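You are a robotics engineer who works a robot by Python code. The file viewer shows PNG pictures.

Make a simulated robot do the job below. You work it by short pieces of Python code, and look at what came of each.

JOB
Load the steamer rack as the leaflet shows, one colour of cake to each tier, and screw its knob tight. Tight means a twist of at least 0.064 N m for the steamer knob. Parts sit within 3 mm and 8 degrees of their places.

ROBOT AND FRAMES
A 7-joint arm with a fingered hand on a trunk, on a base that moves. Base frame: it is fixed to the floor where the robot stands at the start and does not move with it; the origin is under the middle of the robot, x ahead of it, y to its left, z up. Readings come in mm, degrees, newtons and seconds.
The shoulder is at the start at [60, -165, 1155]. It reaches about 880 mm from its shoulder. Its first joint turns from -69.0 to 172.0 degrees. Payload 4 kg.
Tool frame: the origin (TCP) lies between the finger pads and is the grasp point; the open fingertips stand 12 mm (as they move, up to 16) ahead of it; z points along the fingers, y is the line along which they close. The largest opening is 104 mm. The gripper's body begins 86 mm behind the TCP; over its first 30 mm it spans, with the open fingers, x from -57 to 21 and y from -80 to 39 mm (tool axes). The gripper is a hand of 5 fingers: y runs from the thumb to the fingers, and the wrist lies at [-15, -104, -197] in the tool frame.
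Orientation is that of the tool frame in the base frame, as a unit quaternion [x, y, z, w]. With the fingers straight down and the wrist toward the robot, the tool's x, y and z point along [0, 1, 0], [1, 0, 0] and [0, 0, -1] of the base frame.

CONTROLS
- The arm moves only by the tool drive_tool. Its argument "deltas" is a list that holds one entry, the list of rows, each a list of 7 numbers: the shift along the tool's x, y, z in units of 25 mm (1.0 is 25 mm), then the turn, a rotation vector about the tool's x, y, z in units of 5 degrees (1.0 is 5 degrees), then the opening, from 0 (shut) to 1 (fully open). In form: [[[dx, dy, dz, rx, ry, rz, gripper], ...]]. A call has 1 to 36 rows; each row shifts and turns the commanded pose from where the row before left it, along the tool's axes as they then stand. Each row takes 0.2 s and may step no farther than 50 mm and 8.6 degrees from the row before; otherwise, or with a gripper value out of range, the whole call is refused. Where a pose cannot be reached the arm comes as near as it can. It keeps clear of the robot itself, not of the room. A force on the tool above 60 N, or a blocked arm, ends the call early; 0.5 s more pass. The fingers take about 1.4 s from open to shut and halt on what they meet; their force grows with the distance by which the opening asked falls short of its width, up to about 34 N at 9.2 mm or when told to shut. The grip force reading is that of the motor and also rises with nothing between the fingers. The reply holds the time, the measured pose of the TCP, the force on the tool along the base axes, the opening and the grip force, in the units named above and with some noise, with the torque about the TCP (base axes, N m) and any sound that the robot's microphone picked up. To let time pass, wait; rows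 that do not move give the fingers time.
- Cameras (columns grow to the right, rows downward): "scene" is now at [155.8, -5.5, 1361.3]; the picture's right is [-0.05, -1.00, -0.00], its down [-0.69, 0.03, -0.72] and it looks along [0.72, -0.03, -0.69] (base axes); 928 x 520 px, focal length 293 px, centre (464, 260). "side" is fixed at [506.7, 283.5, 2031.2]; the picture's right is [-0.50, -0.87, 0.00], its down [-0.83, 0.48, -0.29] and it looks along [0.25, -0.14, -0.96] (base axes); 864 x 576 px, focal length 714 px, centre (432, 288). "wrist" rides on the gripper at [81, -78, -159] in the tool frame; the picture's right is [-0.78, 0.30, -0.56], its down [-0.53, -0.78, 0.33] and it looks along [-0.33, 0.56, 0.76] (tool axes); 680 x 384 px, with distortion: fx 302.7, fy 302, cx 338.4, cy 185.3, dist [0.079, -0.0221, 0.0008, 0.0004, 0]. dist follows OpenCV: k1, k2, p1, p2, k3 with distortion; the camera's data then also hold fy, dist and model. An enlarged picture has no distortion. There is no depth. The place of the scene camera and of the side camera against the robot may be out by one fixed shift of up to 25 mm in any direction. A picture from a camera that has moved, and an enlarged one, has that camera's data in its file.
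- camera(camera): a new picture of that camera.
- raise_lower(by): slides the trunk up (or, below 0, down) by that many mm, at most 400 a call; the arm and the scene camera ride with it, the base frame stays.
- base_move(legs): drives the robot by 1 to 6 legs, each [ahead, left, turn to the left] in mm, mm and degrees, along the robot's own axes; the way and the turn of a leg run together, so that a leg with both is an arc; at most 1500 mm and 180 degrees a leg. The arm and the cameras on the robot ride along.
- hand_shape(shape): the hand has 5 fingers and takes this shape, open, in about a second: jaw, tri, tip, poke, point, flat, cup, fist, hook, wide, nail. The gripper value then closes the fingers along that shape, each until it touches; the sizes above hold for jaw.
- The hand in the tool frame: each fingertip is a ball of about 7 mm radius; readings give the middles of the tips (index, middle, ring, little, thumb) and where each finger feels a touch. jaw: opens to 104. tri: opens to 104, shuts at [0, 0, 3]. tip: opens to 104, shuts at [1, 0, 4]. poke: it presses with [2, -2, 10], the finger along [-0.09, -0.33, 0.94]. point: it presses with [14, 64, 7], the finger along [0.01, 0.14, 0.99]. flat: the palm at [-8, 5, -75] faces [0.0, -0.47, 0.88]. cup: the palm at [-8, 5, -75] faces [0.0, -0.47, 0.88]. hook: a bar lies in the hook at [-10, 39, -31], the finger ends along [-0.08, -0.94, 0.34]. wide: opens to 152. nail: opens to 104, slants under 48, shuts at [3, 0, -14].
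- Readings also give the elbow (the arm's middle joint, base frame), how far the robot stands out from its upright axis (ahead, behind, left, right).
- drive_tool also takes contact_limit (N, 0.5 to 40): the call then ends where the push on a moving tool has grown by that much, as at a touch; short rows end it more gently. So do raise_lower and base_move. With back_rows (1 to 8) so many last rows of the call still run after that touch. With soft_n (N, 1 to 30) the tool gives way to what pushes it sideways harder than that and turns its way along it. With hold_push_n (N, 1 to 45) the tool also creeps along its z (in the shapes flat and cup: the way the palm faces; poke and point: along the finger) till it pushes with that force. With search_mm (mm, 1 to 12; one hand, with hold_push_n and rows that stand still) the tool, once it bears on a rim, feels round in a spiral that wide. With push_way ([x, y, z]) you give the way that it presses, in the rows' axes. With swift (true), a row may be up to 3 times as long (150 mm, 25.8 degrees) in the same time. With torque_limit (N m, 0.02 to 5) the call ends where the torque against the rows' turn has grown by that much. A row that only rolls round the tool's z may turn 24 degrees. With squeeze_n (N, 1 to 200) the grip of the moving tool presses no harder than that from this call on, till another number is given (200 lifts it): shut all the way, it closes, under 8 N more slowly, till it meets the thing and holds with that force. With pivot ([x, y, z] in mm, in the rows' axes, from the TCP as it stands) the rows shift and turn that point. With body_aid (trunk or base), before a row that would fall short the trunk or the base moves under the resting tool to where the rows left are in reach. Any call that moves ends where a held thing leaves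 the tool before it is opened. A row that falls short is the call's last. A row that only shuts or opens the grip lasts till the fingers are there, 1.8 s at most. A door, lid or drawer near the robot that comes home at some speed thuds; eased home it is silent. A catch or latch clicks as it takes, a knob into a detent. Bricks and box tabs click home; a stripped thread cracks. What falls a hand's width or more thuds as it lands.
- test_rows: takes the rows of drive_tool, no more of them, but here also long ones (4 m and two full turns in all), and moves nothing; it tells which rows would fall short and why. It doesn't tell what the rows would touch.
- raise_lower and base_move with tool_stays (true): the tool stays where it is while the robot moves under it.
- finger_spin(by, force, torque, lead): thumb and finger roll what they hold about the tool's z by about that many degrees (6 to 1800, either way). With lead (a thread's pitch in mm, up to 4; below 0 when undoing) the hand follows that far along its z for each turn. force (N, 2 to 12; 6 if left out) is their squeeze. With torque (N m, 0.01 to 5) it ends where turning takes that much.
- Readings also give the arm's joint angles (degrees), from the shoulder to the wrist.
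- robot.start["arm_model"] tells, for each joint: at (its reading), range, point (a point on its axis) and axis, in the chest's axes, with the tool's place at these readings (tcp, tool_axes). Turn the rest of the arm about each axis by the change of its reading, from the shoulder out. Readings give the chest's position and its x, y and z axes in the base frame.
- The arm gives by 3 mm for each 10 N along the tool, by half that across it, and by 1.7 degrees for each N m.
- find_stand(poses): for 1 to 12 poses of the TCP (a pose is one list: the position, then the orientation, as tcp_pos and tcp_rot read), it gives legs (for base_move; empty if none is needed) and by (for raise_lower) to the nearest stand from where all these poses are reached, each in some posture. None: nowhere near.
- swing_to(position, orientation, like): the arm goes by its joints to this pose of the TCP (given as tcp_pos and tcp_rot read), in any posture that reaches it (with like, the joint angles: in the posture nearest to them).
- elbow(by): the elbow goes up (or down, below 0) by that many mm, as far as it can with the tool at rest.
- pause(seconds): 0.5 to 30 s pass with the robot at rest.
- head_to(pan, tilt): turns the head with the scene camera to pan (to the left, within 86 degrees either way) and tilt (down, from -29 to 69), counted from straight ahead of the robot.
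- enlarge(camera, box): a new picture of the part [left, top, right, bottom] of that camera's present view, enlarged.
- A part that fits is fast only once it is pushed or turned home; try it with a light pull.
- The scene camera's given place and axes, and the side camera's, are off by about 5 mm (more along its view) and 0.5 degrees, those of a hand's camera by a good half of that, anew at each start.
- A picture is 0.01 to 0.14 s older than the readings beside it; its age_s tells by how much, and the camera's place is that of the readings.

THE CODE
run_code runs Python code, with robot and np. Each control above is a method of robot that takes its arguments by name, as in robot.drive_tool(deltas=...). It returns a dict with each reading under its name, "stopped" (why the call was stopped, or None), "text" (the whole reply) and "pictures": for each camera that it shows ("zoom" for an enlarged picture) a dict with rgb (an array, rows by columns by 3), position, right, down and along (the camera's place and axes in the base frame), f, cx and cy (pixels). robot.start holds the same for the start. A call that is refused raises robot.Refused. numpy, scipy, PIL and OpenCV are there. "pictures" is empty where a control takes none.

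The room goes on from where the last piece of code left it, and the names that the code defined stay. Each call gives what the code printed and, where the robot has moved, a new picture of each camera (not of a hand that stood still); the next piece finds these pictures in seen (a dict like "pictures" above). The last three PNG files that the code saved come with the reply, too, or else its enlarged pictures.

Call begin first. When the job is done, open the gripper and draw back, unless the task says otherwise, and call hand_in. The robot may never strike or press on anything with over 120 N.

Request:
begin()

```text
The code runs in /workdir/runs/start0.
t: 0.0
tcp_pos: [338.6, 179.6, 1221.7]
tcp_rot: [0.708, 0.707, 0.0, -0.001]
ft_force: [0.2, 0.0, -0.7]
torque: [0.0, 0.02, 0.04]
grip_width: 103.5
grasp_force: 0.1
shape: jaw
fingertips: [[6.5, 57.6, 2.9], [-10.9, 58.7, 4.8], [-27.8, 58.5, -0.2], [-42.8, 57.1, -18.3], [-0.1, -59.1, 1.9]]
joint angles: [128.0, -1.3, -72.3, 99.8, -85.9, 107.3, -78.1]
elbow: [324.0, -138.2, 1369.2]
trunk travel left (down, up): [-650.0, 260.0]
robot x, y, heading: [2.1, 2.0, 0.0]
stands out: [415.0, 240.0, 240.0, 240.0]
chest position: [2.3, -1.1, 1155.2]
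chest axes: [[1.0, 0.0, -0.002], [0.0, 1.0, 0.0004], [0.002, -0.0004, 1.0]]
head pan, tilt: [-2.7, 43.5]
at 0 s; pictures: scene, wrist, side
```

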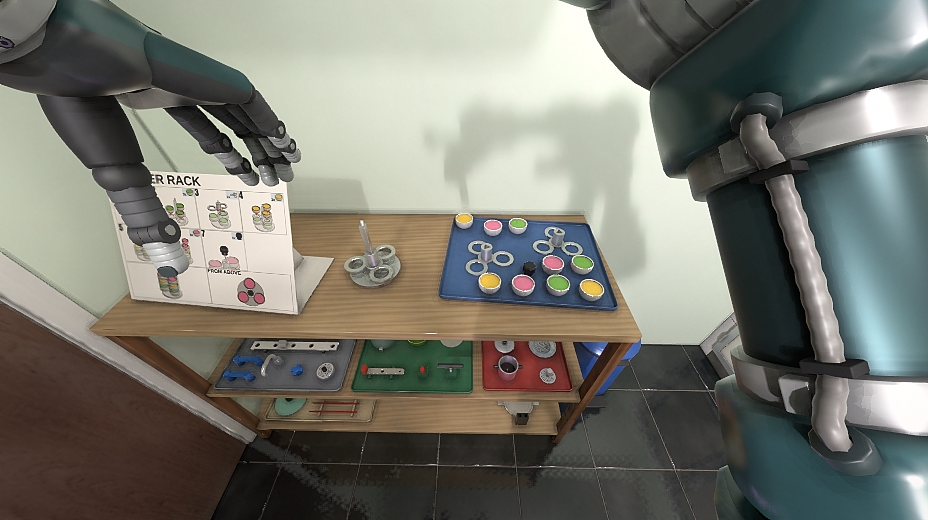

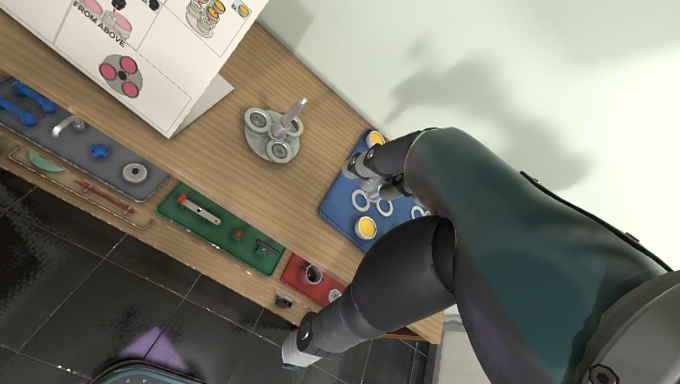

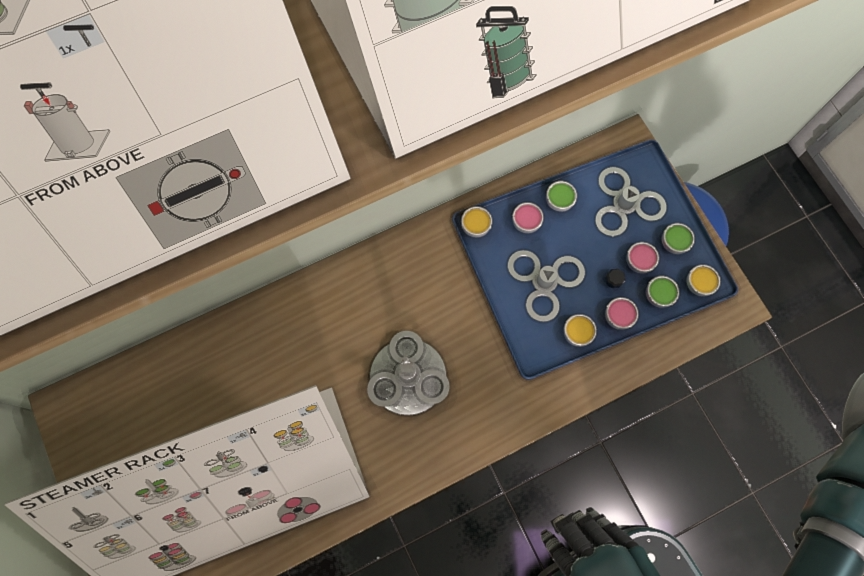

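```python
from PIL import Image
import cv2
def save(p,name):
    Image.fromarray(p['rgb'] if isinstance(p,dict) else p).save(name)
print(robot.start.keys())
print(robot.start['arm_model'])
r=robot.enlarge(camera='side',box=[0,380,380,576]); save(r['pictures']['zoom'],'a.png')
r=robot.enlarge(camera='scene',box=[100,160,340,320]); save(r['pictures']['zoom'],'b.png')
r=robot.enlarge(camera='side',box=[440,130,760,390]); save(r['pictures']['zoom'],'c.png')
print({k:v for k,v in r['pictures']['zoom'].items() if k!='rgb'}, r['pictures']['zoom']['rgb'].shape)
```

```text
dict_keys(['stopped', 'text', 't', 'tcp_pos', 'tcp_rot', 'ft_force', 'torque', 'grip_width', 'grasp_force', 'shape', 'fingertips', 'joint angles', 'elbow', 'trunk travel left (down, up)', 'robot x, y, heading', 'stands out', 'chest position', 'chest axes', 'head pan, tilt', 'pictures', 'arm_model'])
{'at': [128.0, -1.29, -72.28, 99.78, -85.91, 107.27, -78.12], 'range': [[-66.0, 170.0], [-23.0, 147.0], [-147.0, 147.0], [2.0, 144.0], [-164.0, 164.0], [-115.0, 115.0], [-172.0, 172.0]], 'point': [[57.7, -94.5, 0.1], [57.7, -164.5, 0.1], [137.9, -162.2, 63.0], [321.0, -137.7, 214.4], [301.5, -38.3, 239.4], [228.5, 165.1, 265.0], [261.8, 165.0, 221.2]], 'axis': [[0.0, -1.0, 0.0004], [0.6172, -0.0003, -0.7868], [0.7866, 0.0227, 0.617], [-0.5825, -0.304, 0.7538], [-0.3353, 0.9347, 0.1178], [-0.7801, -0.2054, -0.591], [0.6039, -0.0005, -0.797]], 'slides': [False, False, False, False, False, False, False], 'tcp': [333.5, 180.0, 68.0], 'tool_axes': [[0.0007, 1.0, -0.0001], [1.0, -0.0007, 0.0026], [0.0026, -0.0001, -1.0]]}
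{'position': array([ 506.7,  283.5, 2031.2]), 'right': array([-0.4979, -0.8672,  0.    ]), 'down': array([-0.8297,  0.4764, -0.2908]), 'along': array([ 0.2522, -0.1448, -0.9568]), 'f': 1582.1, 'cx': 59.8, 'cy': 350.0, 'age_s': 0.054} (576, 864, 3)
at 0 s; pictures: a.png, b.png, c.png
```

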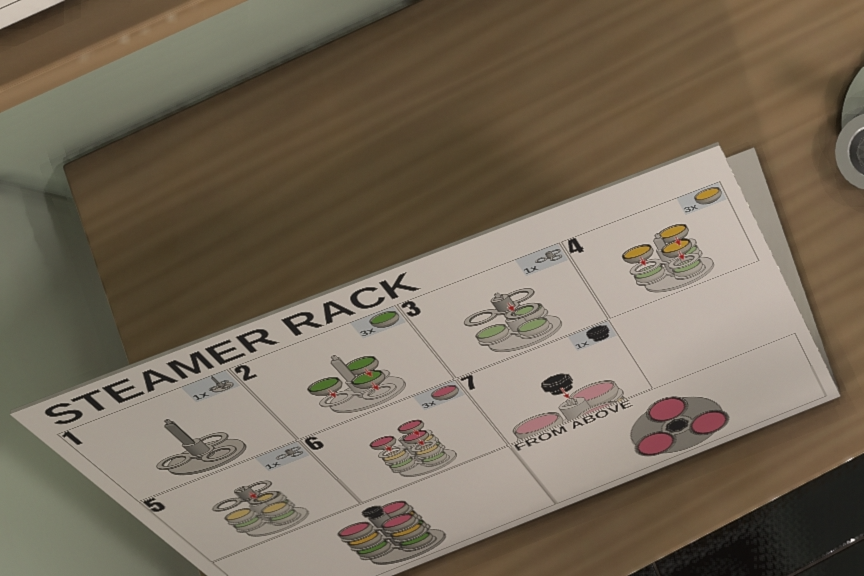

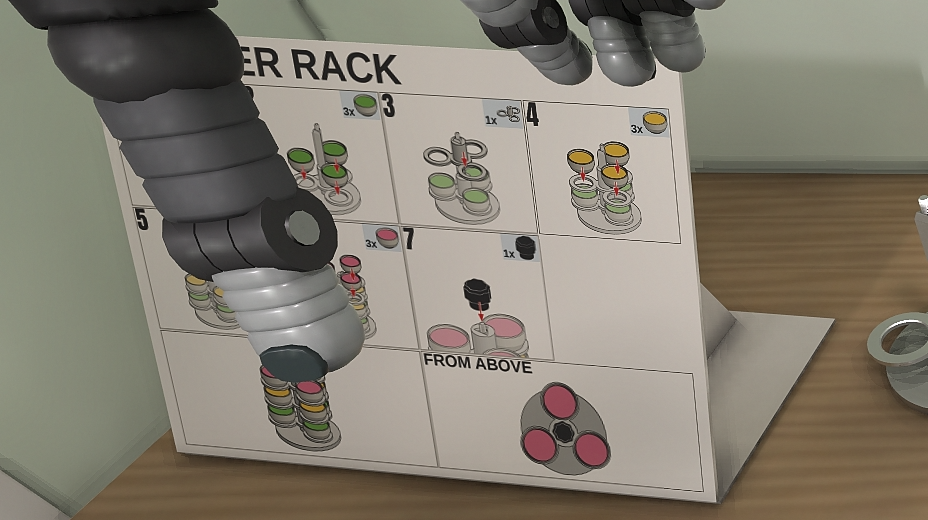

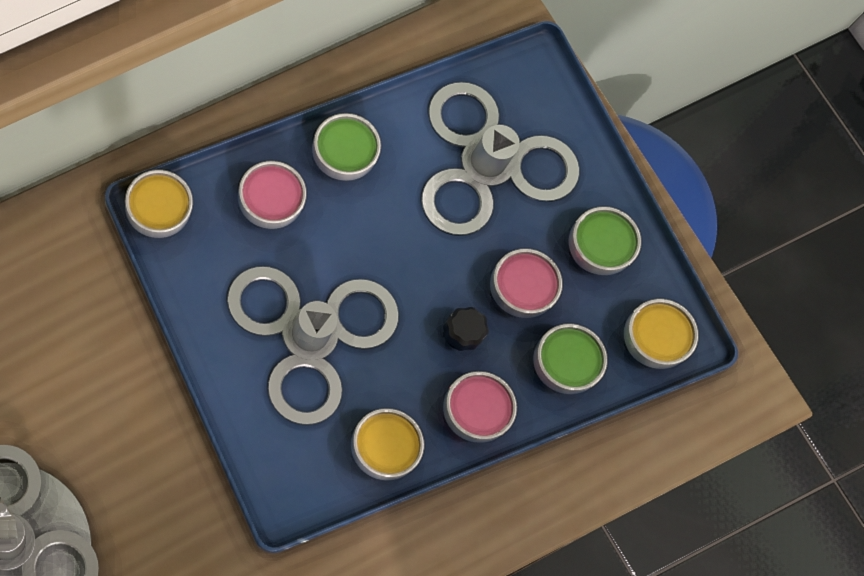

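```python
def zoom(cam,box,name=None):
    r=robot.enlarge(camera=cam,box=[int(b) for b in box]); p=r['pictures']['zoom']
    if name: save(p,name)
    return p
zoom('side',[340,320,480,430],'a.png')
zoom('scene',[325,210,425,300],'b.png')
zoom('scene',[430,205,630,320],'c.png')
```

```text
at 0 s; pictures: a.png, b.png, c.png
```

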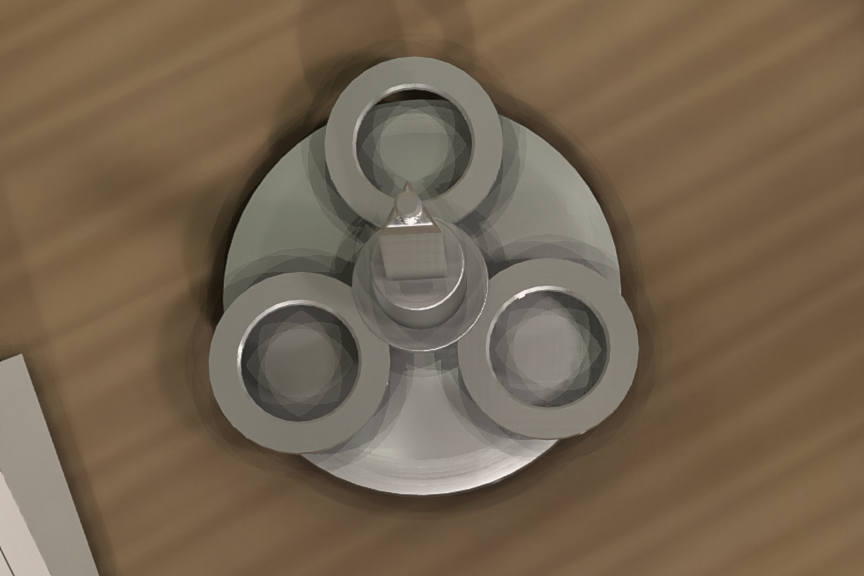

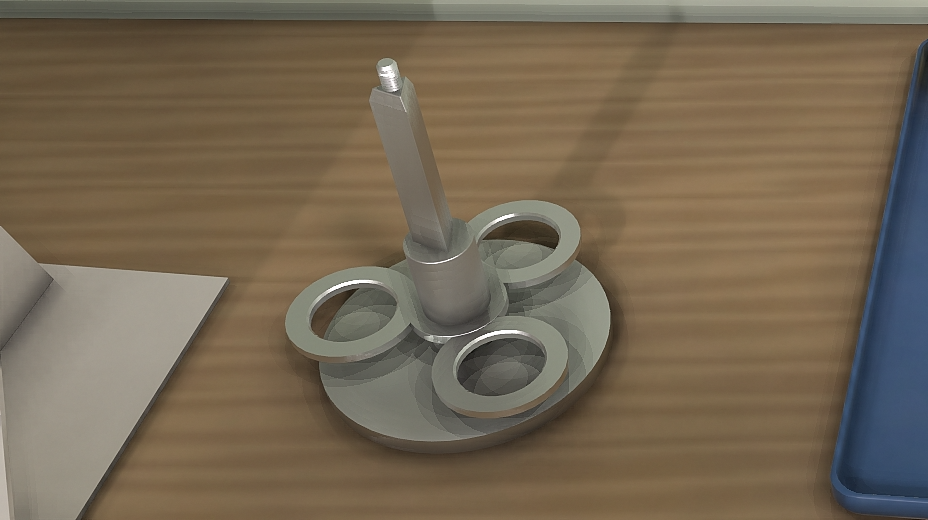

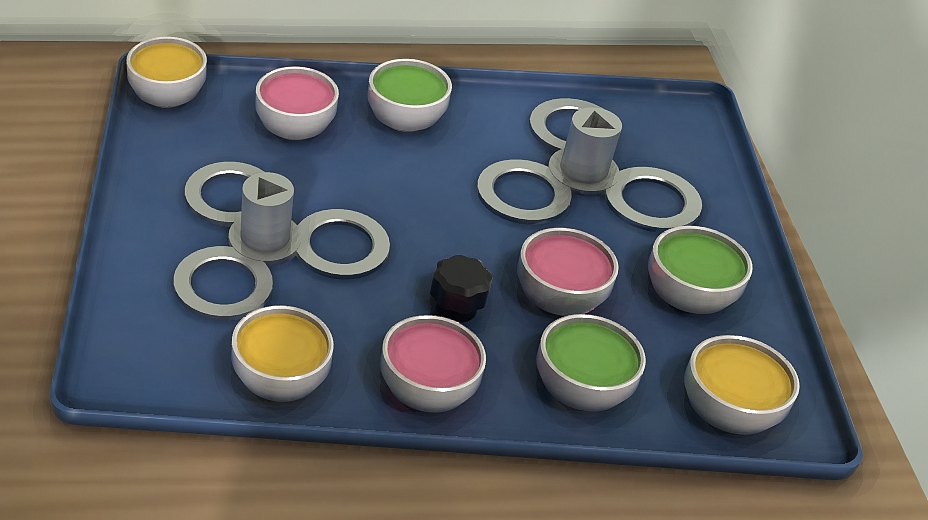

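```python
zoom('side',[50,460,200,576],'a.png')
zoom('side',[180,390,330,490],'b.png')
zoom('side',[130,470,330,576],'c.png')
```

```text
at 0 s; pictures: a.png, b.png, c.png
```

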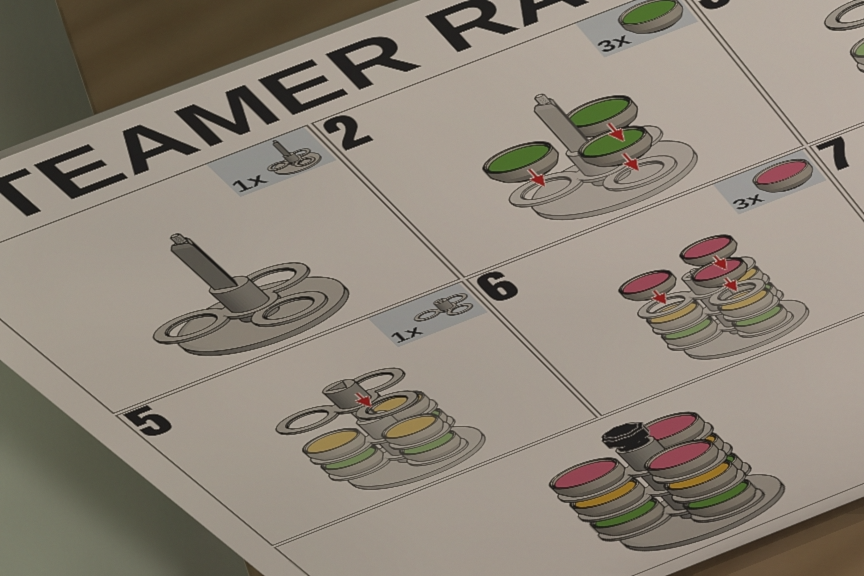

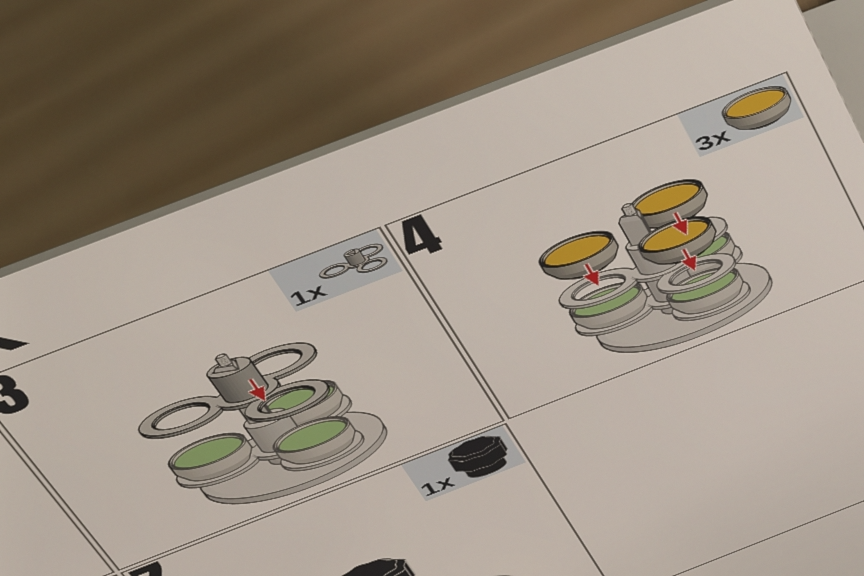

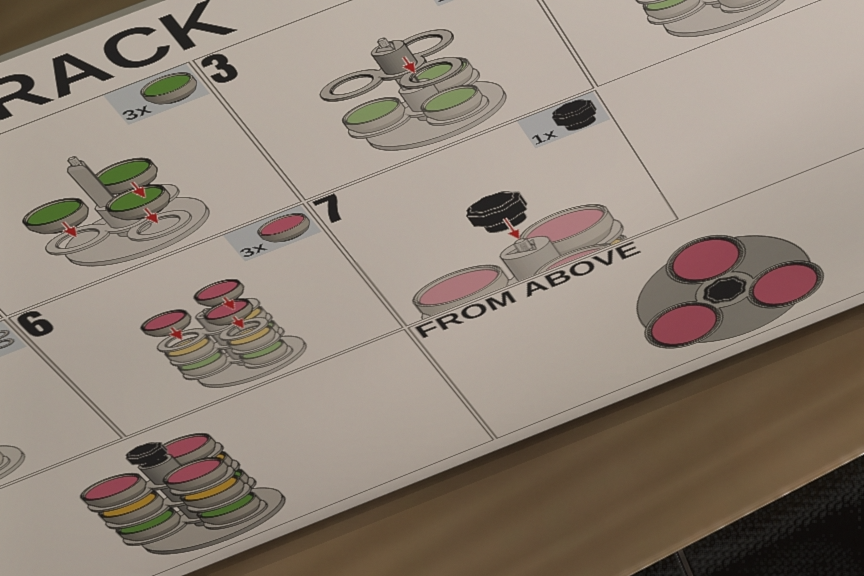

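```python
from scipy.spatial.transform import Rotation as R
from scipy.optimize import least_squares
np.set_printoptions(precision=2,suppress=True,linewidth=160)
def ray(p,u,v):
    if 'dist' in p and p.get('dist') is not None:
        K=np.array([[p['f'],0,p['cx']],[0,p.get('fy',p['f']),p['cy']],[0,0,1.]])
        x,y=cv2.undistortPoints(np.array([[[u,v]]],float),K,np.array(p['dist'],float)).ravel()
    else:
        x=(u-p['cx'])/p['f']; y=(v-p['cy'])/p['f']
    d=x*np.array(p['right'])+y*np.array(p['down'])+np.array(p['along'])
    return np.array(p['position'],float), d/np.linalg.norm(d)
def proj(p,X):
    X=np.atleast_2d(X)-np.array(p['position'])
    c=np.stack([X@np.array(p['right']),X@np.array(p['down']),X@np.array(p['along'])],1)
    if 'dist' in p and p.get('dist') is not None:
        K=np.array([[p['f'],0,p['cx']],[0,p.get('fy',p['f']),p['cy']],[0,0,1.]])
        return cv2.projectPoints(c,np.zeros(3),np.zeros(3),K,np.array(p['dist'],float))[0].reshape(-1,2)
    return np.stack([c[:,0]/c[:,2]*p['f']+p['cx'],c[:,1]/c[:,2]*p['f']+p['cy']],1)
def tri(*obs):
    A=np.zeros((3,3));b=np.zeros(3);rs=[ray(*o) for o in obs]
    for o,d in rs:
        M=np.eye(3)-np.outer(d,d);A+=M;b+=M@o
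    X=np.linalg.solve(A,b)
    return X,[round(float(np.linalg.norm(np.cross(X-o,d))),1) for o,d in rs]
def atz(p,u,v,z):
    o,d=ray(p,u,v);return o+d*(z-o[2])/d[2]
sT=zoom('side',[440,130,760,390]); cT=zoom('scene',[430,205,630,320])
sR=zoom('side',[340,320,480,430]); cR=zoom('scene',[325,210,425,300])
pts={'y1':((159,203),(167,61)),'p1':((272,194),(297,91)),'g1':((347,146),(410,83)),'y2':((388,443),(282,342)),'p2':((480,406),(433,353)),'g2':((571,358),(591,352)),'y3':((662,333),(742,373)),'p3':((527,283),(568,261)),'g3':((605,240),(701,258)),
'knob':((466,327),(461,274)),'tA':((317,320),(268,189)),'tB':((500,142),(597,121)),'ringA1':((305,389),(223,280)),'ringA2':((363,314),(342,241)),'ringB1':((458,201),(524,189)),'ringB2':((545,168),(654,197))}
for k,(a,b) in pts.items():
    print(k,*tri((sT,*a),(cT,*b)))
for k,(a,b) in {'top':((409,203),(386,65)),'r1':((413,145),(523,238)),'r2':((299,362),(350,312)),'r3':((548,347),(501,364))}.items():
    print(k,*tri((sR,*a),(cR,*b)))
S0=robot.start['pictures']
for k,(a,b) in {'tablecorner':((771,318),(641,338)),'tbl2':((638,114),(583,214)),'leafTR':((317,387),(287,178)),'leafBR':((369,497),(298,315))}.items():
    print(k,*tri((S0['side'],*a),(S0['scene'],*b)))
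print({k:v for k,v in S0['wrist'].items() if k!='rgb'})
```

```text
y1 [892.79 -36.1  831.29] [5.3, 5.3]
p1 [ 852.68 -119.81  833.14] [5.4, 5.4]
g1 [ 857.55 -195.75  833.56] [5.1, 5.1]
y2 [630.73 -85.98 833.79] [4.6, 4.6]
p2 [ 619.36 -165.14  833.67] [4.7, 4.7]
g2 [ 615.48 -248.98  834.78] [4.4, 4.4]
y3 [ 595.96 -322.65  836.61] [4.4, 4.4]
p3 [ 684.53 -255.02  834.75] [4.7, 4.7]
g3 [ 683.01 -330.79  835.24] [4.9, 4.9]
knob [ 678.75 -192.67  832.76] [4.8, 4.8]
tA [740.53 -88.73 846.67] [5.0, 5.0]
tB [ 793.63 -299.7   848.28] [4.8, 4.8]
ringA1 [703.86 -60.55 808.78] [4.8, 4.8]
ringA2 [ 733.33 -135.22  809.46] [4.7, 4.7]
ringB1 [ 776.59 -257.64  808.89] [4.3, 4.3]
ringB2 [ 764.55 -337.04  809.64] [4.2, 4.2]
top [713.44 208.28 960.29] [4.5, 4.5]
r1 [755.86 186.87 827.63] [6.6, 6.6]
r2 [711.4  255.82 826.76] [4.4, 4.4]
r3 [675.64 183.2  826.37] [4.8, 4.8]
tablecorner [ 481.71 -403.19  797.45] [3.3, 3.3]
tbl2 [ 936.68 -428.97  805.22] [4.6, 4.6]
leafTR [ 720.18  336.98 1067.9 ] [6.4, 6.4]
leafBR [572.88 363.51 801.54] [5.1, 5.1]
{'position': array([ 261.3,  260.4, 1381.9]), 'right': array([ 0.3 , -0.78,  0.56]), 'down': array([-0.78, -0.53, -0.33]), 'along': array([ 0.55, -0.33, -0.76]), 'f': 302.7, 'cx': 338.4, 'cy': 185.3, 'fy': 302.0, 'dist': array([ 0.08, -0.02,  0.  ,  0.  ,  0.  ]), 'model': 'radial', 'age_s': 0.054}
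at 0 s; pictures: 012_zoom.png, 013_zoom.png, 014_zoom.png
```

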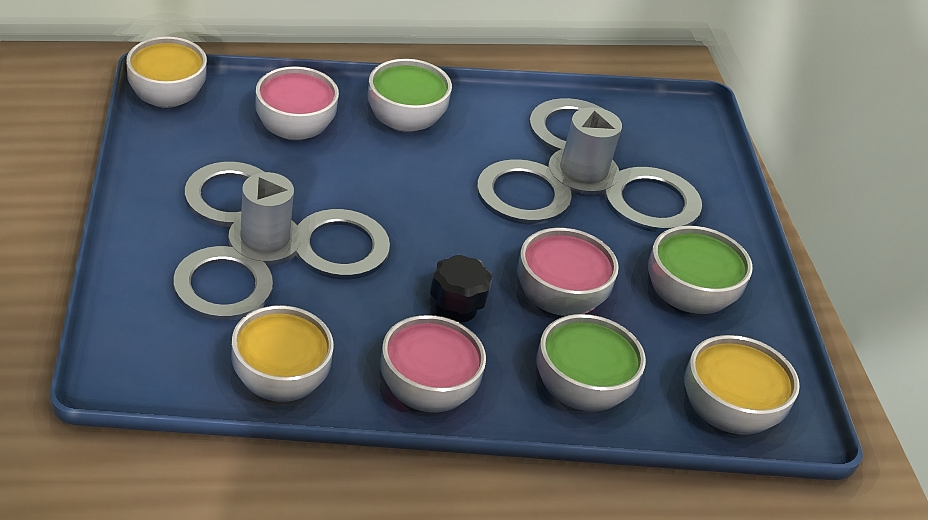

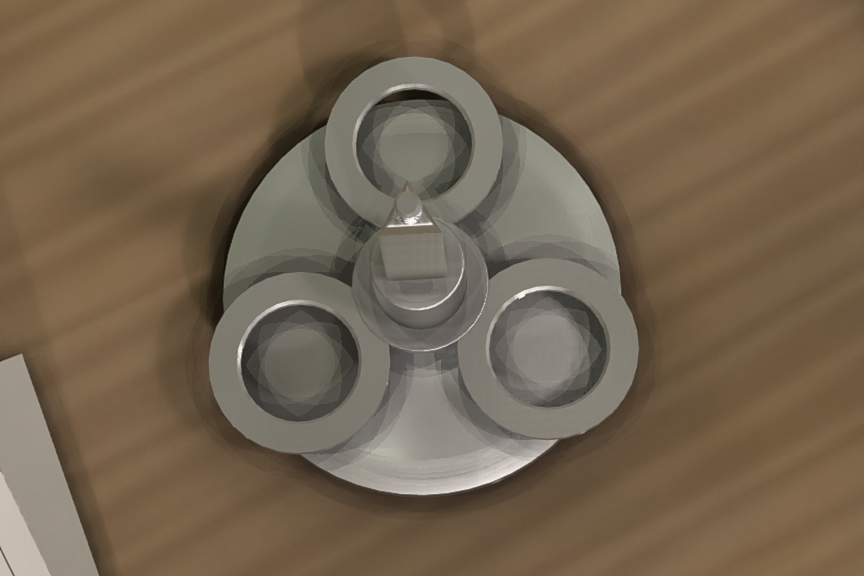

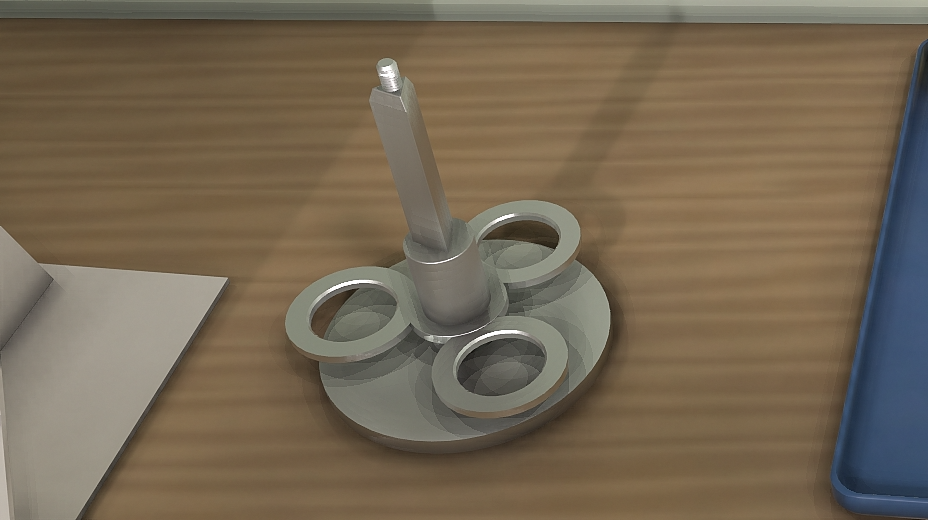

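```python
import time
r=robot.head_to(pan=10,tilt=0); print(r['text']); 
pU=robot.camera(camera='scene')['pictures']['scene']; save(pU,'a.png')
r=robot.hand_shape(shape='tri'); print(r['text'])
r=robot.head_to(pan=40,tilt=20)
save(robot.camera(camera='scene')['pictures']['scene'],'b.png')
r=robot.hand_shape(shape='tip'); print(r['text'])
```

```text
t: 1.5
tcp_pos: [338.9, 179.2, 1221.6]
tcp_rot: [0.708, 0.707, 0.001, -0.001]
ft_force: [1.1, -0.1, -0.2]
torque: [0.0, 0.0, 0.02]
grip_width: 103.5
grasp_force: 0.0
shape: jaw
fingertips: [[6.5, 57.6, 2.9], [-10.9, 58.7, 4.8], [-27.8, 58.5, -0.2], [-42.8, 57.1, -18.3], [-0.1, -59.1, 1.9]]
joint angles: [127.9, -1.2, -72.3, 99.8, -85.9, 107.2, -78.1]
elbow: [324.1, -139.6, 1367.6]
trunk travel left (down, up): [-650.0, 260.0]
robot x, y, heading: [2.1, 2.0, 0.0]
stands out: [415.0, 240.0, 240.0, 240.0]
chest position: [2.3, -1.1, 1155.2]
chest axes: [[1.0, 0.0, -0.002], [0.0, 1.0, 0.0004], [0.002, -0.0004, 1.0]]
head pan, tilt: [10.0, 0.1]
t: 2.4
tcp_pos: [338.8, 179.2, 1221.6]
tcp_rot: [0.708, 0.706, 0.001, -0.001]
ft_force: [0.0, -0.6, 0.2]
torque: [-0.04, 0.0, 0.02]
grip_width: 102.1
grasp_force: 0.1
shape: tri
fingertips: [[8.9, 58.8, 2.8], [-9.0, 58.8, 3.3], [-24.5, -7.8, -53.0], [-36.3, -8.9, -56.8], [-0.1, -59.1, 1.9]]
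joint angles: [127.9, -1.2, -72.3, 99.8, -85.9, 107.3, -78.1]
elbow: [324.1, -139.6, 1367.6]
trunk travel left (down, up): [-650.0, 260.0]
robot x, y, heading: [2.1, 2.0, 0.0]
stands out: [415.0, 240.0, 240.0, 240.0]
chest position: [2.3, -1.1, 1155.2]
chest axes: [[1.0, 0.0, -0.002], [0.0, 1.0, 0.0004], [0.002, -0.0004, 1.0]]
head pan, tilt: [10.0, 0.1]
t: 4.7
tcp_pos: [338.9, 179.2, 1221.6]
tcp_rot: [0.708, 0.707, 0.001, -0.001]
ft_force: [0.1, -1.0, 0.9]
torque: [0.01, 0.0, 0.02]
grip_width: 103.5
grasp_force: 0.2
shape: tip
fingertips: [[-0.8, 58.4, 3.2], [-9.8, -3.0, -44.2], [-25.3, -6.7, -55.0], [-36.8, -7.8, -61.2], [0.4, -59.8, 2.1]]
joint angles: [127.9, -1.2, -72.3, 99.8, -85.9, 107.2, -78.1]
elbow: [324.1, -139.6, 1367.6]
trunk travel left (down, up): [-650.0, 260.0]
robot x, y, heading: [2.1, 2.0, 0.0]
stands out: [406.0, 240.0, 240.0, 240.0]
chest position: [2.3, -1.0, 1155.2]
chest axes: [[1.0, 0.0, -0.002], [0.0, 1.0, 0.0004], [0.002, -0.0004, 1.0]]
head pan, tilt: [39.9, 20.1]
at 5 s; pictures: scene, wrist, side, a.png, b.png
```

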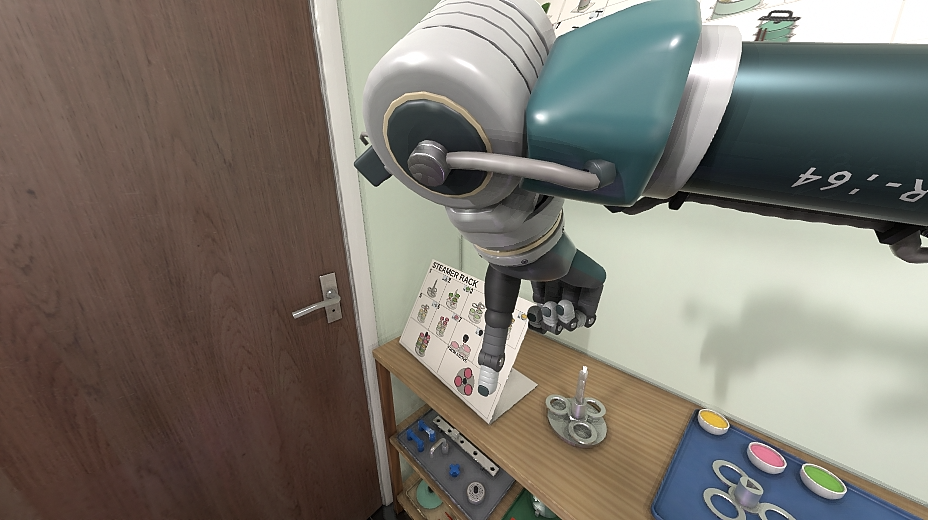

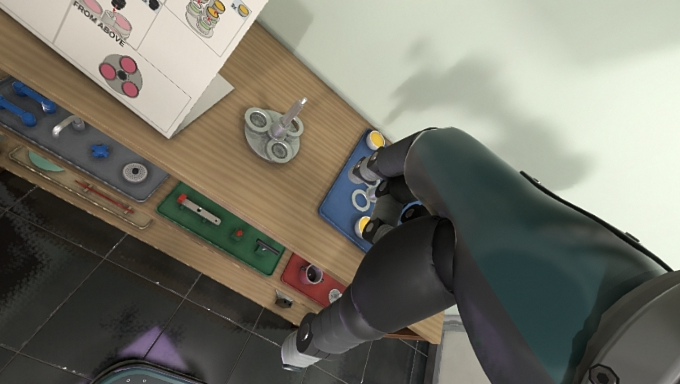

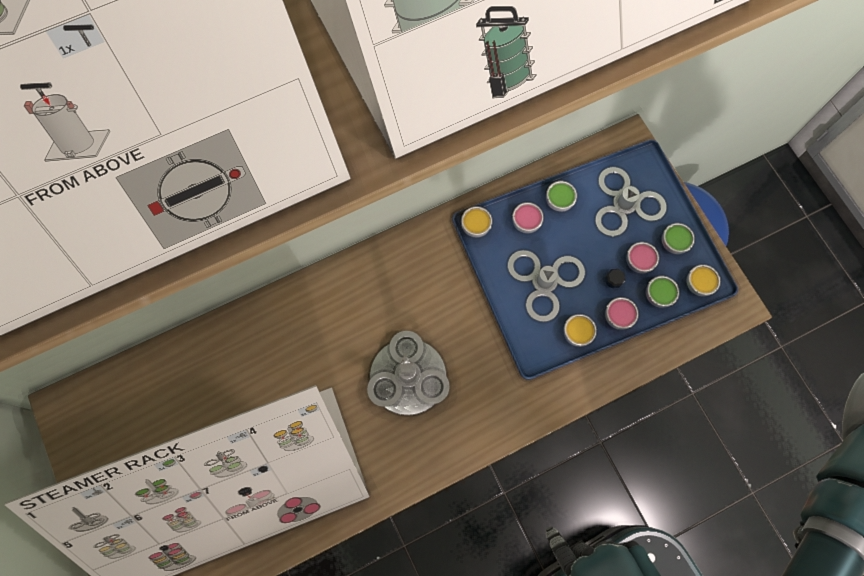

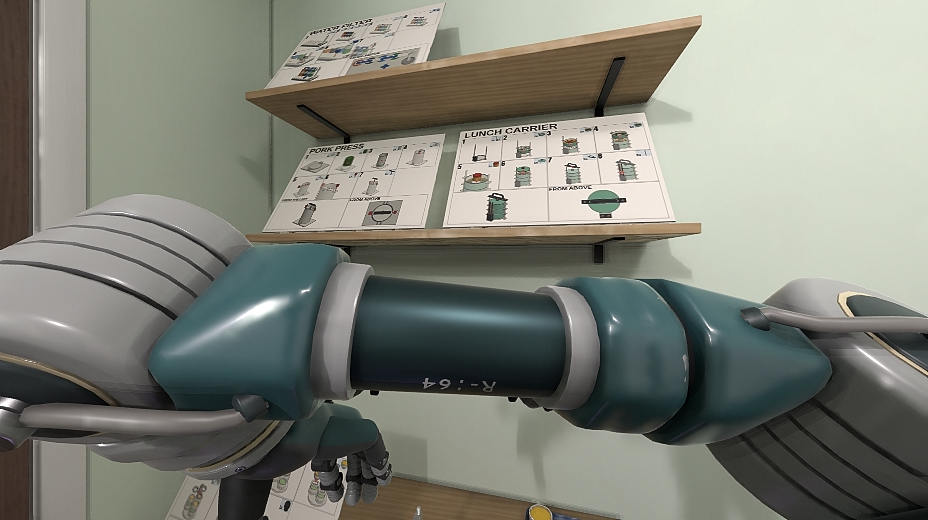

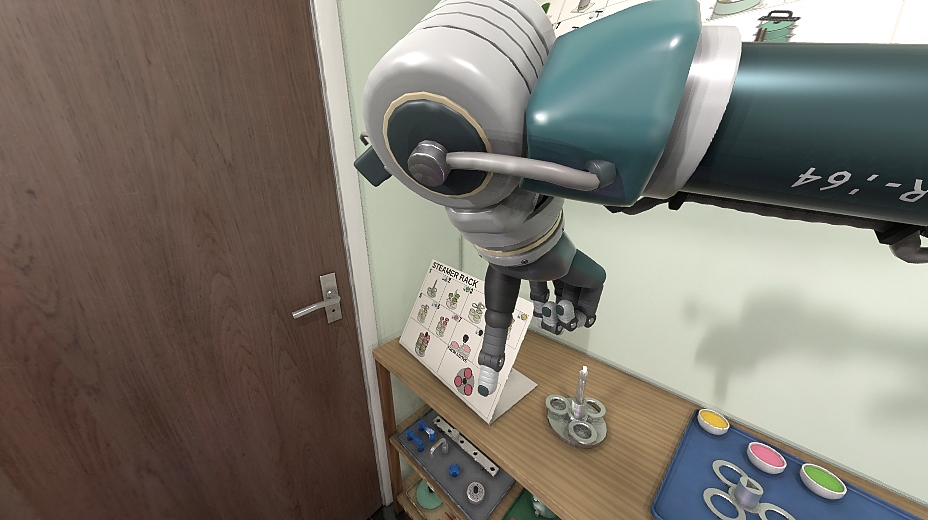

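```python
print(tri((S0['side'],350,181),(pU,426,228)), tri((S0['side'],395,157),(pU,443,228)))
for uv in [(0,368),(400,190),(820,0)]: print(atz(S0['side'],*uv,1425))
print(atz(pU,701,225,1425))
AM=robot.start['arm_model']
q0=np.array(AM['at']);AX=np.array(AM['axis']);PT=np.array(AM['point']);RG=np.array(AM['range'])
def fk(q):
    Rm=np.eye(3);t=np.zeros(3);P=[]
    for i in range(7):
        P.append(Rm@PT[i]+t)
        Ri=R.from_rotvec(AX[i]/np.linalg.norm(AX[i])*np.radians(q[i]-q0[i])).as_matrix()
        t=t+Rm@(PT[i]-Ri@PT[i]);Rm=Rm@Ri
    return Rm@np.array(AM['tcp'])+t, Rm@np.array(AM['tool_axes']).T, np.array(P)
R0=np.array([[0,1,0],[1,0,0],[0,0,-1.]]).T
def Ryaw(yaw,tx=0,ty=0):
    return R.from_euler('z',yaw,degrees=True).as_matrix()@R0@R.from_rotvec(np.radians([tx,ty,0])).as_matrix()
def pose(p,yaw): return list(map(float,p))+list(map(float,R.from_matrix(Ryaw(yaw)).as_quat()))
P=[pose((756,187,845),63),pose((711,256,845),160),pose((711,256,1000),160),pose((676,183,845),-57),pose((857,-196,830),0),pose((893,-36,830),0),pose((596,-322,830),0),pose((713,208,1020),0)]
r=robot.find_stand(poses=P);print(r)
for p in P: print(robot.find_stand(poses=[p])['text'])
```

```text
(array([ 755.59,  210.73, 1512.59]), [6.8, 6.8]) (array([ 755.32,  171.64, 1512.18]), [4.3, 4.3])
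[ 788.83  548.92 1425.  ]
[ 763.47  170.23 1425.  ]
[ 735.09 -300.03 1425.  ]
[ -70.38  152.79 1425.  ]
{'stopped': None, 'text': 'legs: [[225.0, 225.0, 0.0], [0.0, 0.0, 15.0]]\nby: 0.0', 'legs': [[225.0, 225.0, 0.0], [0.0, 0.0, 15.0]], 'by': 0.0, 'pictures': {}}
legs: [[225.0, 0.0, 0.0]]
by: 0.0
legs: [[225.0, 225.0, 0.0], [0.0, 0.0, 15.0]]
by: 0.0
legs: [[225.0, 225.0, 0.0], [0.0, 0.0, 15.0]]
by: 0.0
legs: [[150.0, 150.0, 0.0]]
by: 0.0
legs: [[225.0, 0.0, 0.0]]
by: 0.0
legs: [[225.0, 75.0, 0.0]]
by: 0.0
legs: []
by: 0.0
legs: [[75.0, 150.0, 0.0]]
by: 0.0
at 5 s; pictures: scene, wrist, side
```

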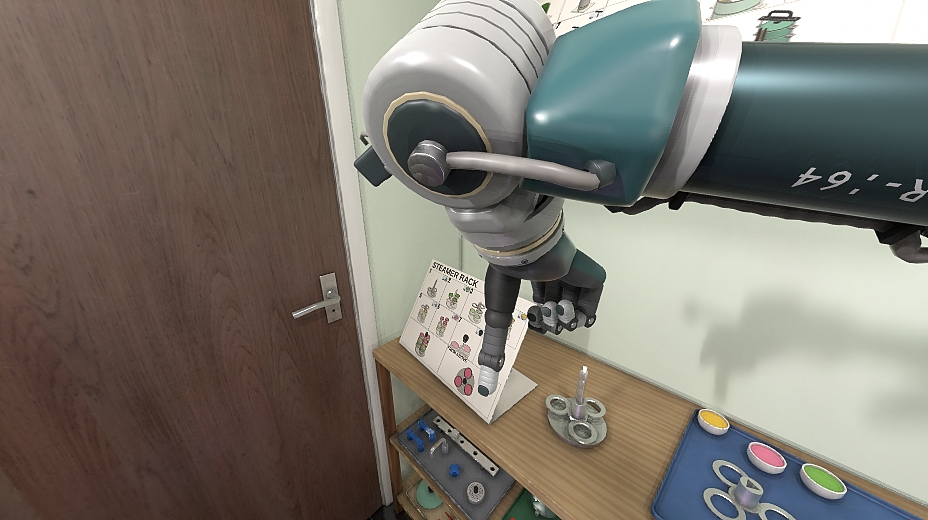

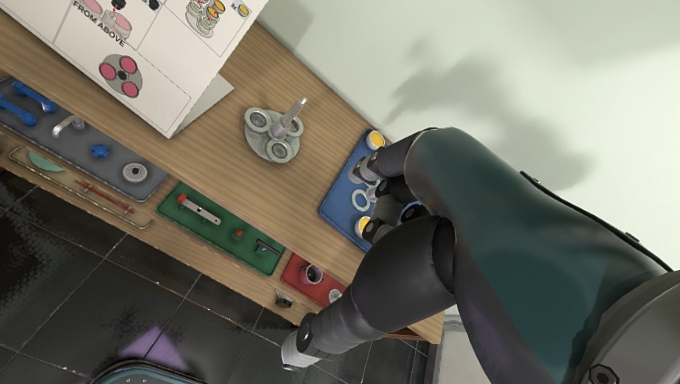

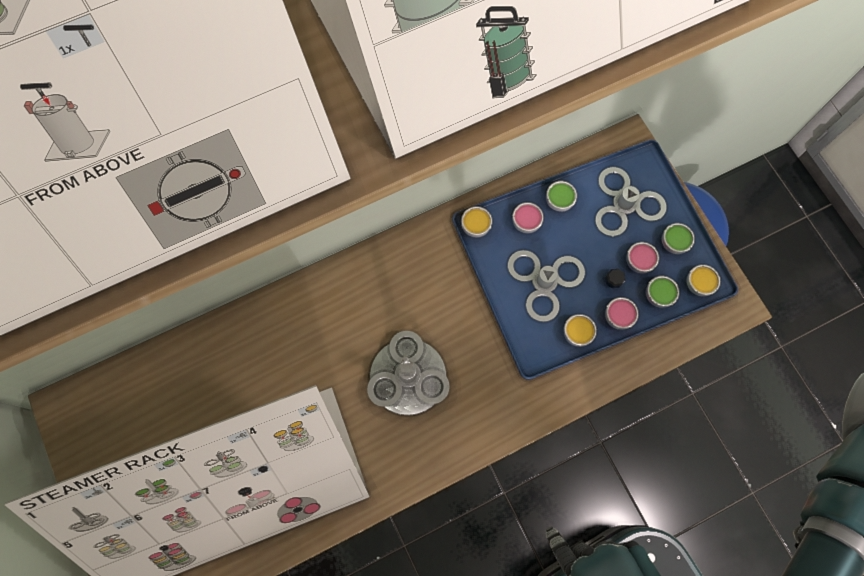

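```python
for uv in [(771,318),(500,460),(300,565),(30,394),(638,114)]: print(atz(S0['side'],*uv,800))
def ik(p,Rt,stand,qi,w=0.02):
    x,y,h,z=stand
    Rb=R.from_euler('z',h,degrees=True).as_matrix()
    pl=Rb.T@(np.array(p)-[x,y,z]);Rl=Rb.T@Rt
    mid=RG.mean(1);half=(RG[:,1]-RG[:,0])/2
    def f(q):
        t,Rm,P=fk(q)
        return np.r_[(t-pl),np.degrees(R.from_matrix(Rm@Rl.T).as_rotvec())*3, 0.5*((q-mid)/half)**3]
    s=least_squares(f,np.clip(qi,RG[:,0]+1,RG[:,1]-1),bounds=(RG[:,0],RG[:,1]),max_nfev=60)
    t,Rm,P=fk(s.x)
    return s.x,np.linalg.norm(s.fun[:6]),Rb@P[3]+[x,y,z]
T=[((756,187,845),63),((711,256,845),165),((711,256,1000),165),((676,183,845),-57),((857,-196,830),30),((893,-36,830),0),((596,-322,830),0),((683,-331,830),0),((713,208,1020),0)]
for stand in [(210,230,15,1155),(220,200,30,1200),(220,150,45,1200),(220,250,20,1250)]:
    print(stand)
    for p,yw in T:
        q,e,el=ik(p,Ryaw(yw),stand,np.array([70,40,-60,70,-60,60,-78+yw*0.5]))
        print('  ',p,yw,q.round(0),round(e,1),el.round(0))
```

```text
[ 482.53 -398.12  800.  ]
[512.63 148.45 800.  ]
[532.48 514.06 800.  ]
[1010.69  793.36  800.  ]
[ 938.53 -426.7   800.  ]
(210, 230, 15, 1155)
   (756, 187, 845) 63 [ 117.   53. -147.  109.  -94.   15. -172.] 11.0 [ 568. -119. 1236.]
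   (711, 256, 845) 165 [  84.   34. -101.   76.  -56.   88.   68.] 0.0 [ 634.   -8. 1124.]
   (711, 256, 1000) 165 [ 104.   35. -105.   80.  -42.   97.   73.] 0.0 [ 627.  -15. 1220.]
   (676, 183, 845) -57 [  96.   38. -119.  120. -114.  100.  -23.] 0.0 [ 628.  -29. 1175.]
   (857, -196, 830) 30 [ 117.   82. -147.   83. -102.   20. -172.] 60.4 [ 453. -222. 1167.]
   (893, -36, 830) 0 [  72.   71.  -89.   85. -120.   44. -137.] 0.0 [ 511. -185. 1116.]
   (596, -322, 830) 0 [   0.  119.  -79.   94. -114.  -27. -131.] 0.0 [ 391. -209. 1304.]
   (683, -331, 830) 0 [  51.  109.  -91.   91.  -90.   14. -172.] 27.4 [ 322. -249. 1213.]
   (713, 208, 1020) 0 [ 110.   56. -101.  128. -114.   86.  -92.] 0.0 [ 567. -125. 1224.]
(220, 200, 30, 1200)
   (756, 187, 845) 63 [ 110.   76. -142.  112. -105.   21. -172.] 0.0 [ 596. -151. 1216.]
   (711, 256, 845) 165 [ 74.  52. -93.  85. -62.  83.  72.] 0.0 [ 668.  -25. 1136.]
   (711, 256, 1000) 165 [ 96.  55. -99.  91. -50.  92.  80.] 0.0 [ 668.  -40. 1219.]
   (676, 183, 845) -57 [  91.   49. -123.  124. -118.   99.  -13.] 0.0 [ 678.  -11. 1193.]
   (857, -196, 830) 30 [ -43.  109.  -33.   67. -136.  -35. -110.] 0.0 [ 586. -153. 1263.]
   (893, -36, 830) 0 [  30.   87.  -58.   92. -129.   36. -121.] 0.0 [ 544. -194. 1177.]
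   (596, -322, 830) 0 [  14.  115. -113.   94.  -94.  -40. -147.] 0.0 [ 477. -207. 1320.]
   (683, -331, 830) 0 [  65.  122. -118.   92.  -90.    2. -172.] 24.5 [ 368. -248. 1261.]
   (713, 208, 1020) 0 [  99.   72.  -96.  137. -123.   93.  -86.] 0.0 [ 617. -128. 1218.]
(220, 150, 45, 1200)
   (756, 187, 845) 63 [  11.   96.  -46.  117. -118.   20. -157.] 0.0 [ 624. -159. 1223.]
   (711, 256, 845) 165 [ 66.  66. -85.  90. -62.  80.  76.] 0.0 [ 693.  -37. 1137.]
   (711, 256, 1000) 165 [ 91.  70. -92.  96. -53.  92.  86.] 0.0 [ 693.  -53. 1202.]
   (676, 183, 845) -57 [  86.   62. -119.  126. -117.  102.   -8.] 0.0 [ 707.   -9. 1180.]
   (857, -196, 830) 30 [ -13.  108.  -75.   75. -116.  -38. -125.] 0.0 [ 627. -140. 1285.]
   (893, -36, 830) 0 [  38.  102.  -81.   98. -139.   28.  -95.] 0.0 [ 593. -185. 1244.]
   (596, -322, 830) 0 [  56.  137. -140.   99. -112.  -25. -146.] 0.0 [ 403. -243. 1321.]
   (683, -331, 830) 0 [  25.  114. -129.   89.  -89.  -42. -140.] 0.0 [ 554. -195. 1309.]
   (713, 208, 1020) 0 [  88.   84.  -84.  141. -124.   99.  -82.] 0.0 [ 654. -124. 1201.]
(220, 250, 20, 1250)
   (756, 187, 845) 63 [ 103.   60. -147.  104. -104.    7. -172.] 4.4 [ 596.  -97. 1273.]
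   (711, 256, 845) 165 [ 71.  42. -96.  76. -65.  83.  64.] 0.0 [ 639.    3. 1160.]
   (711, 256, 1000) 165 [  91.   47. -101.   87.  -53.   91.   72.] 0.0 [ 643.  -21. 1252.]
   (676, 183, 845) -57 [  76.   47. -114.  118. -131.  100.  -22.] 0.0 [ 634.  -25. 1183.]
   (857, -196, 830) 30 [  97.   82. -147.   74. -101.    1. -172.] 58.3 [ 501. -179. 1241.]
   (893, -36, 830) 0 [  56.   74.  -85.   79. -126.   30. -131.] 0.0 [ 530. -153. 1187.]
   (596, -322, 830) 0 [  13.  104.  -99.   81. -107.  -33. -139.] 0.0 [ 428. -205. 1313.]
   (683, -331, 830) 0 [ -10.   99.  -68.   68. -123.  -28. -118.] 0.0 [ 459. -198. 1286.]
   (713, 208, 1020) 0 [  87.   68.  -94.  135. -133.   85.  -90.] 0.0 [ 572. -125. 1242.]
at 5 s; pictures: none, as the robot has not moved
```

```python
def show(r,keys=('stopped','t','tcp_pos','ft_force','torque','grip_width','grasp_force','joint angles','elbow')):
    print({k:(np.round(r[k],2).tolist() if isinstance(r[k],(list,np.ndarray)) else r[k]) for k in keys if k in r})
robot.hand_shape(shape='tri')
r=robot.base_move(legs=[[150,200,0]]);print(r['text'])
r=robot.head_to(pan=0,tilt=69)
```

```text
t: 7.8
tcp_pos: [489.4, 384.7, 1223.1]
tcp_rot: [0.707, 0.707, -0.001, -0.001]
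ft_force: [0.3, -0.8, -0.4]
torque: [0.02, 0.02, -0.01]
grip_width: 102.6
grasp_force: 0.0
shape: tri
fingertips: [[7.6, 54.3, 3.8], [-9.2, 58.8, 3.7], [-25.3, -6.7, -55.0], [-36.8, -7.8, -61.2], [0.3, -59.3, 1.6]]
joint angles: [127.9, -1.3, -72.3, 99.7, -85.9, 107.3, -78.2]
elbow: [475.3, 67.6, 1367.8]
trunk travel left (down, up): [-650.0, 260.0]
robot x, y, heading: [148.1, 205.0, -0.1]
stands out: [415.0, 240.0, 240.0, 240.0]
chest position: [154.2, 204.6, 1154.3]
chest axes: [[1.0, 0.002, -0.0023], [-0.002, 1.0, 0.0001], [0.0023, -0.0001, 1.0]]
head pan, tilt: [39.9, 20.1]
at 9 s; pictures: scene, wrist, side
```

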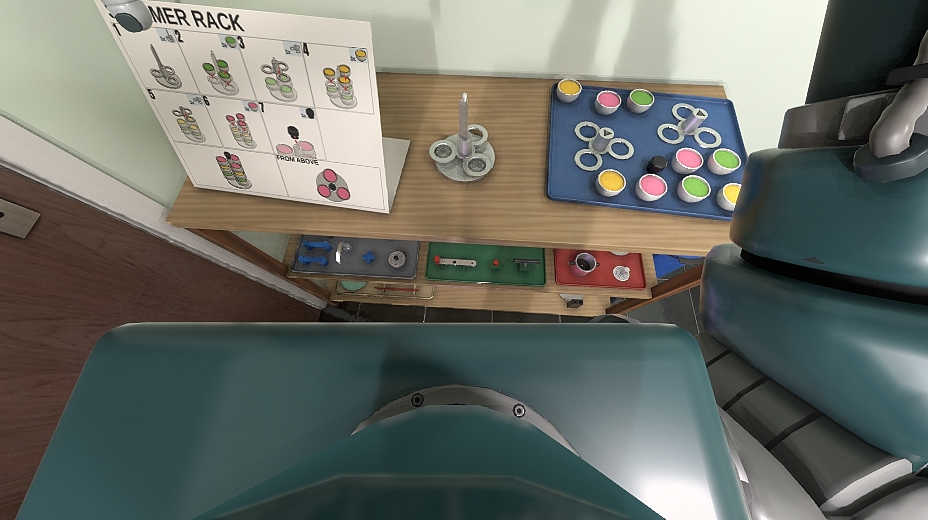

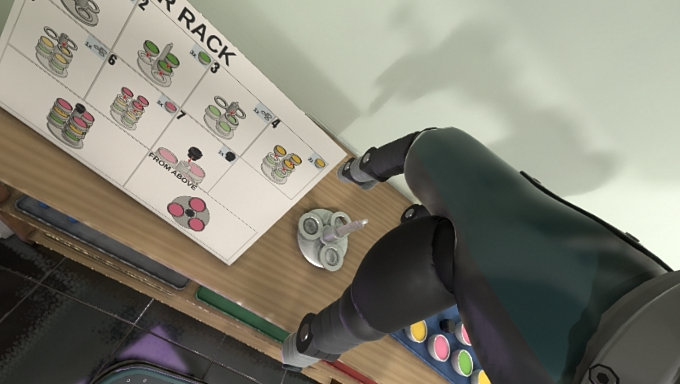

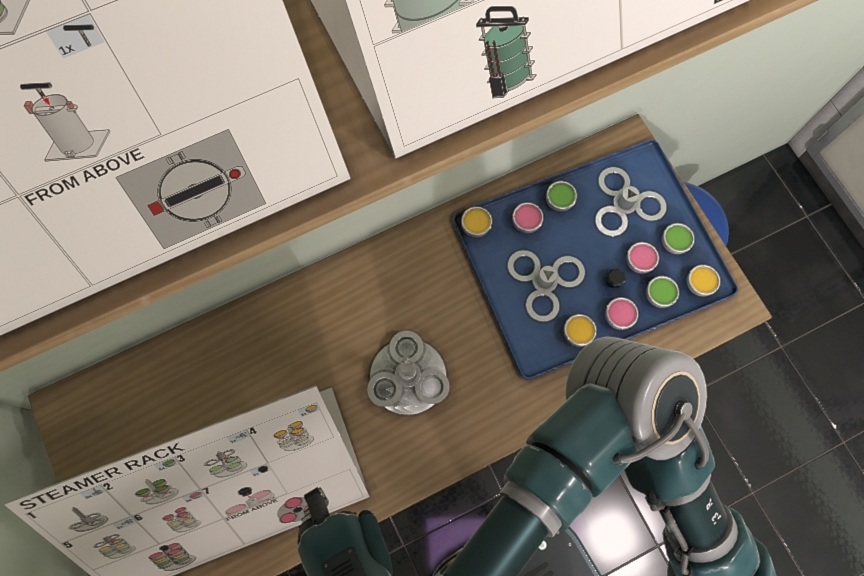

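```python
zoom('scene',[120,20,390,120],'a.png')
zoom('scene',[160,90,390,215],'b.png')
r=robot.base_move(legs=[[65,0,0]]);print(r['text'])
r=robot.head_to(pan=-10,tilt=58)
```

```text
t: 10.9
tcp_pos: [553.9, 384.4, 1221.5]
tcp_rot: [0.708, 0.707, 0.0, -0.002]
ft_force: [0.3, -0.2, -0.8]
torque: [0.0, 0.01, -0.02]
grip_width: 102.7
grasp_force: 0.2
shape: tri
fingertips: [[7.6, 54.3, 3.8], [-9.2, 58.8, 3.7], [-25.3, -6.7, -55.0], [-36.8, -7.8, -61.2], [0.3, -59.3, 1.6]]
joint angles: [127.9, -1.2, -72.3, 99.7, -85.9, 107.2, -78.2]
elbow: [540.1, 69.2, 1366.7]
trunk travel left (down, up): [-650.0, 260.0]
robot x, y, heading: [213.9, 205.3, 0.3]
stands out: [416.0, 240.0, 240.0, 240.0]
chest position: [218.7, 204.9, 1154.7]
chest axes: [[1.0, 0.0017, -0.0026], [-0.0017, 1.0, 0.0005], [0.0026, -0.0005, 1.0]]
head pan, tilt: [-0.1, 68.7]
at 12 s; pictures: scene, wrist, side, a.png, b.png
```

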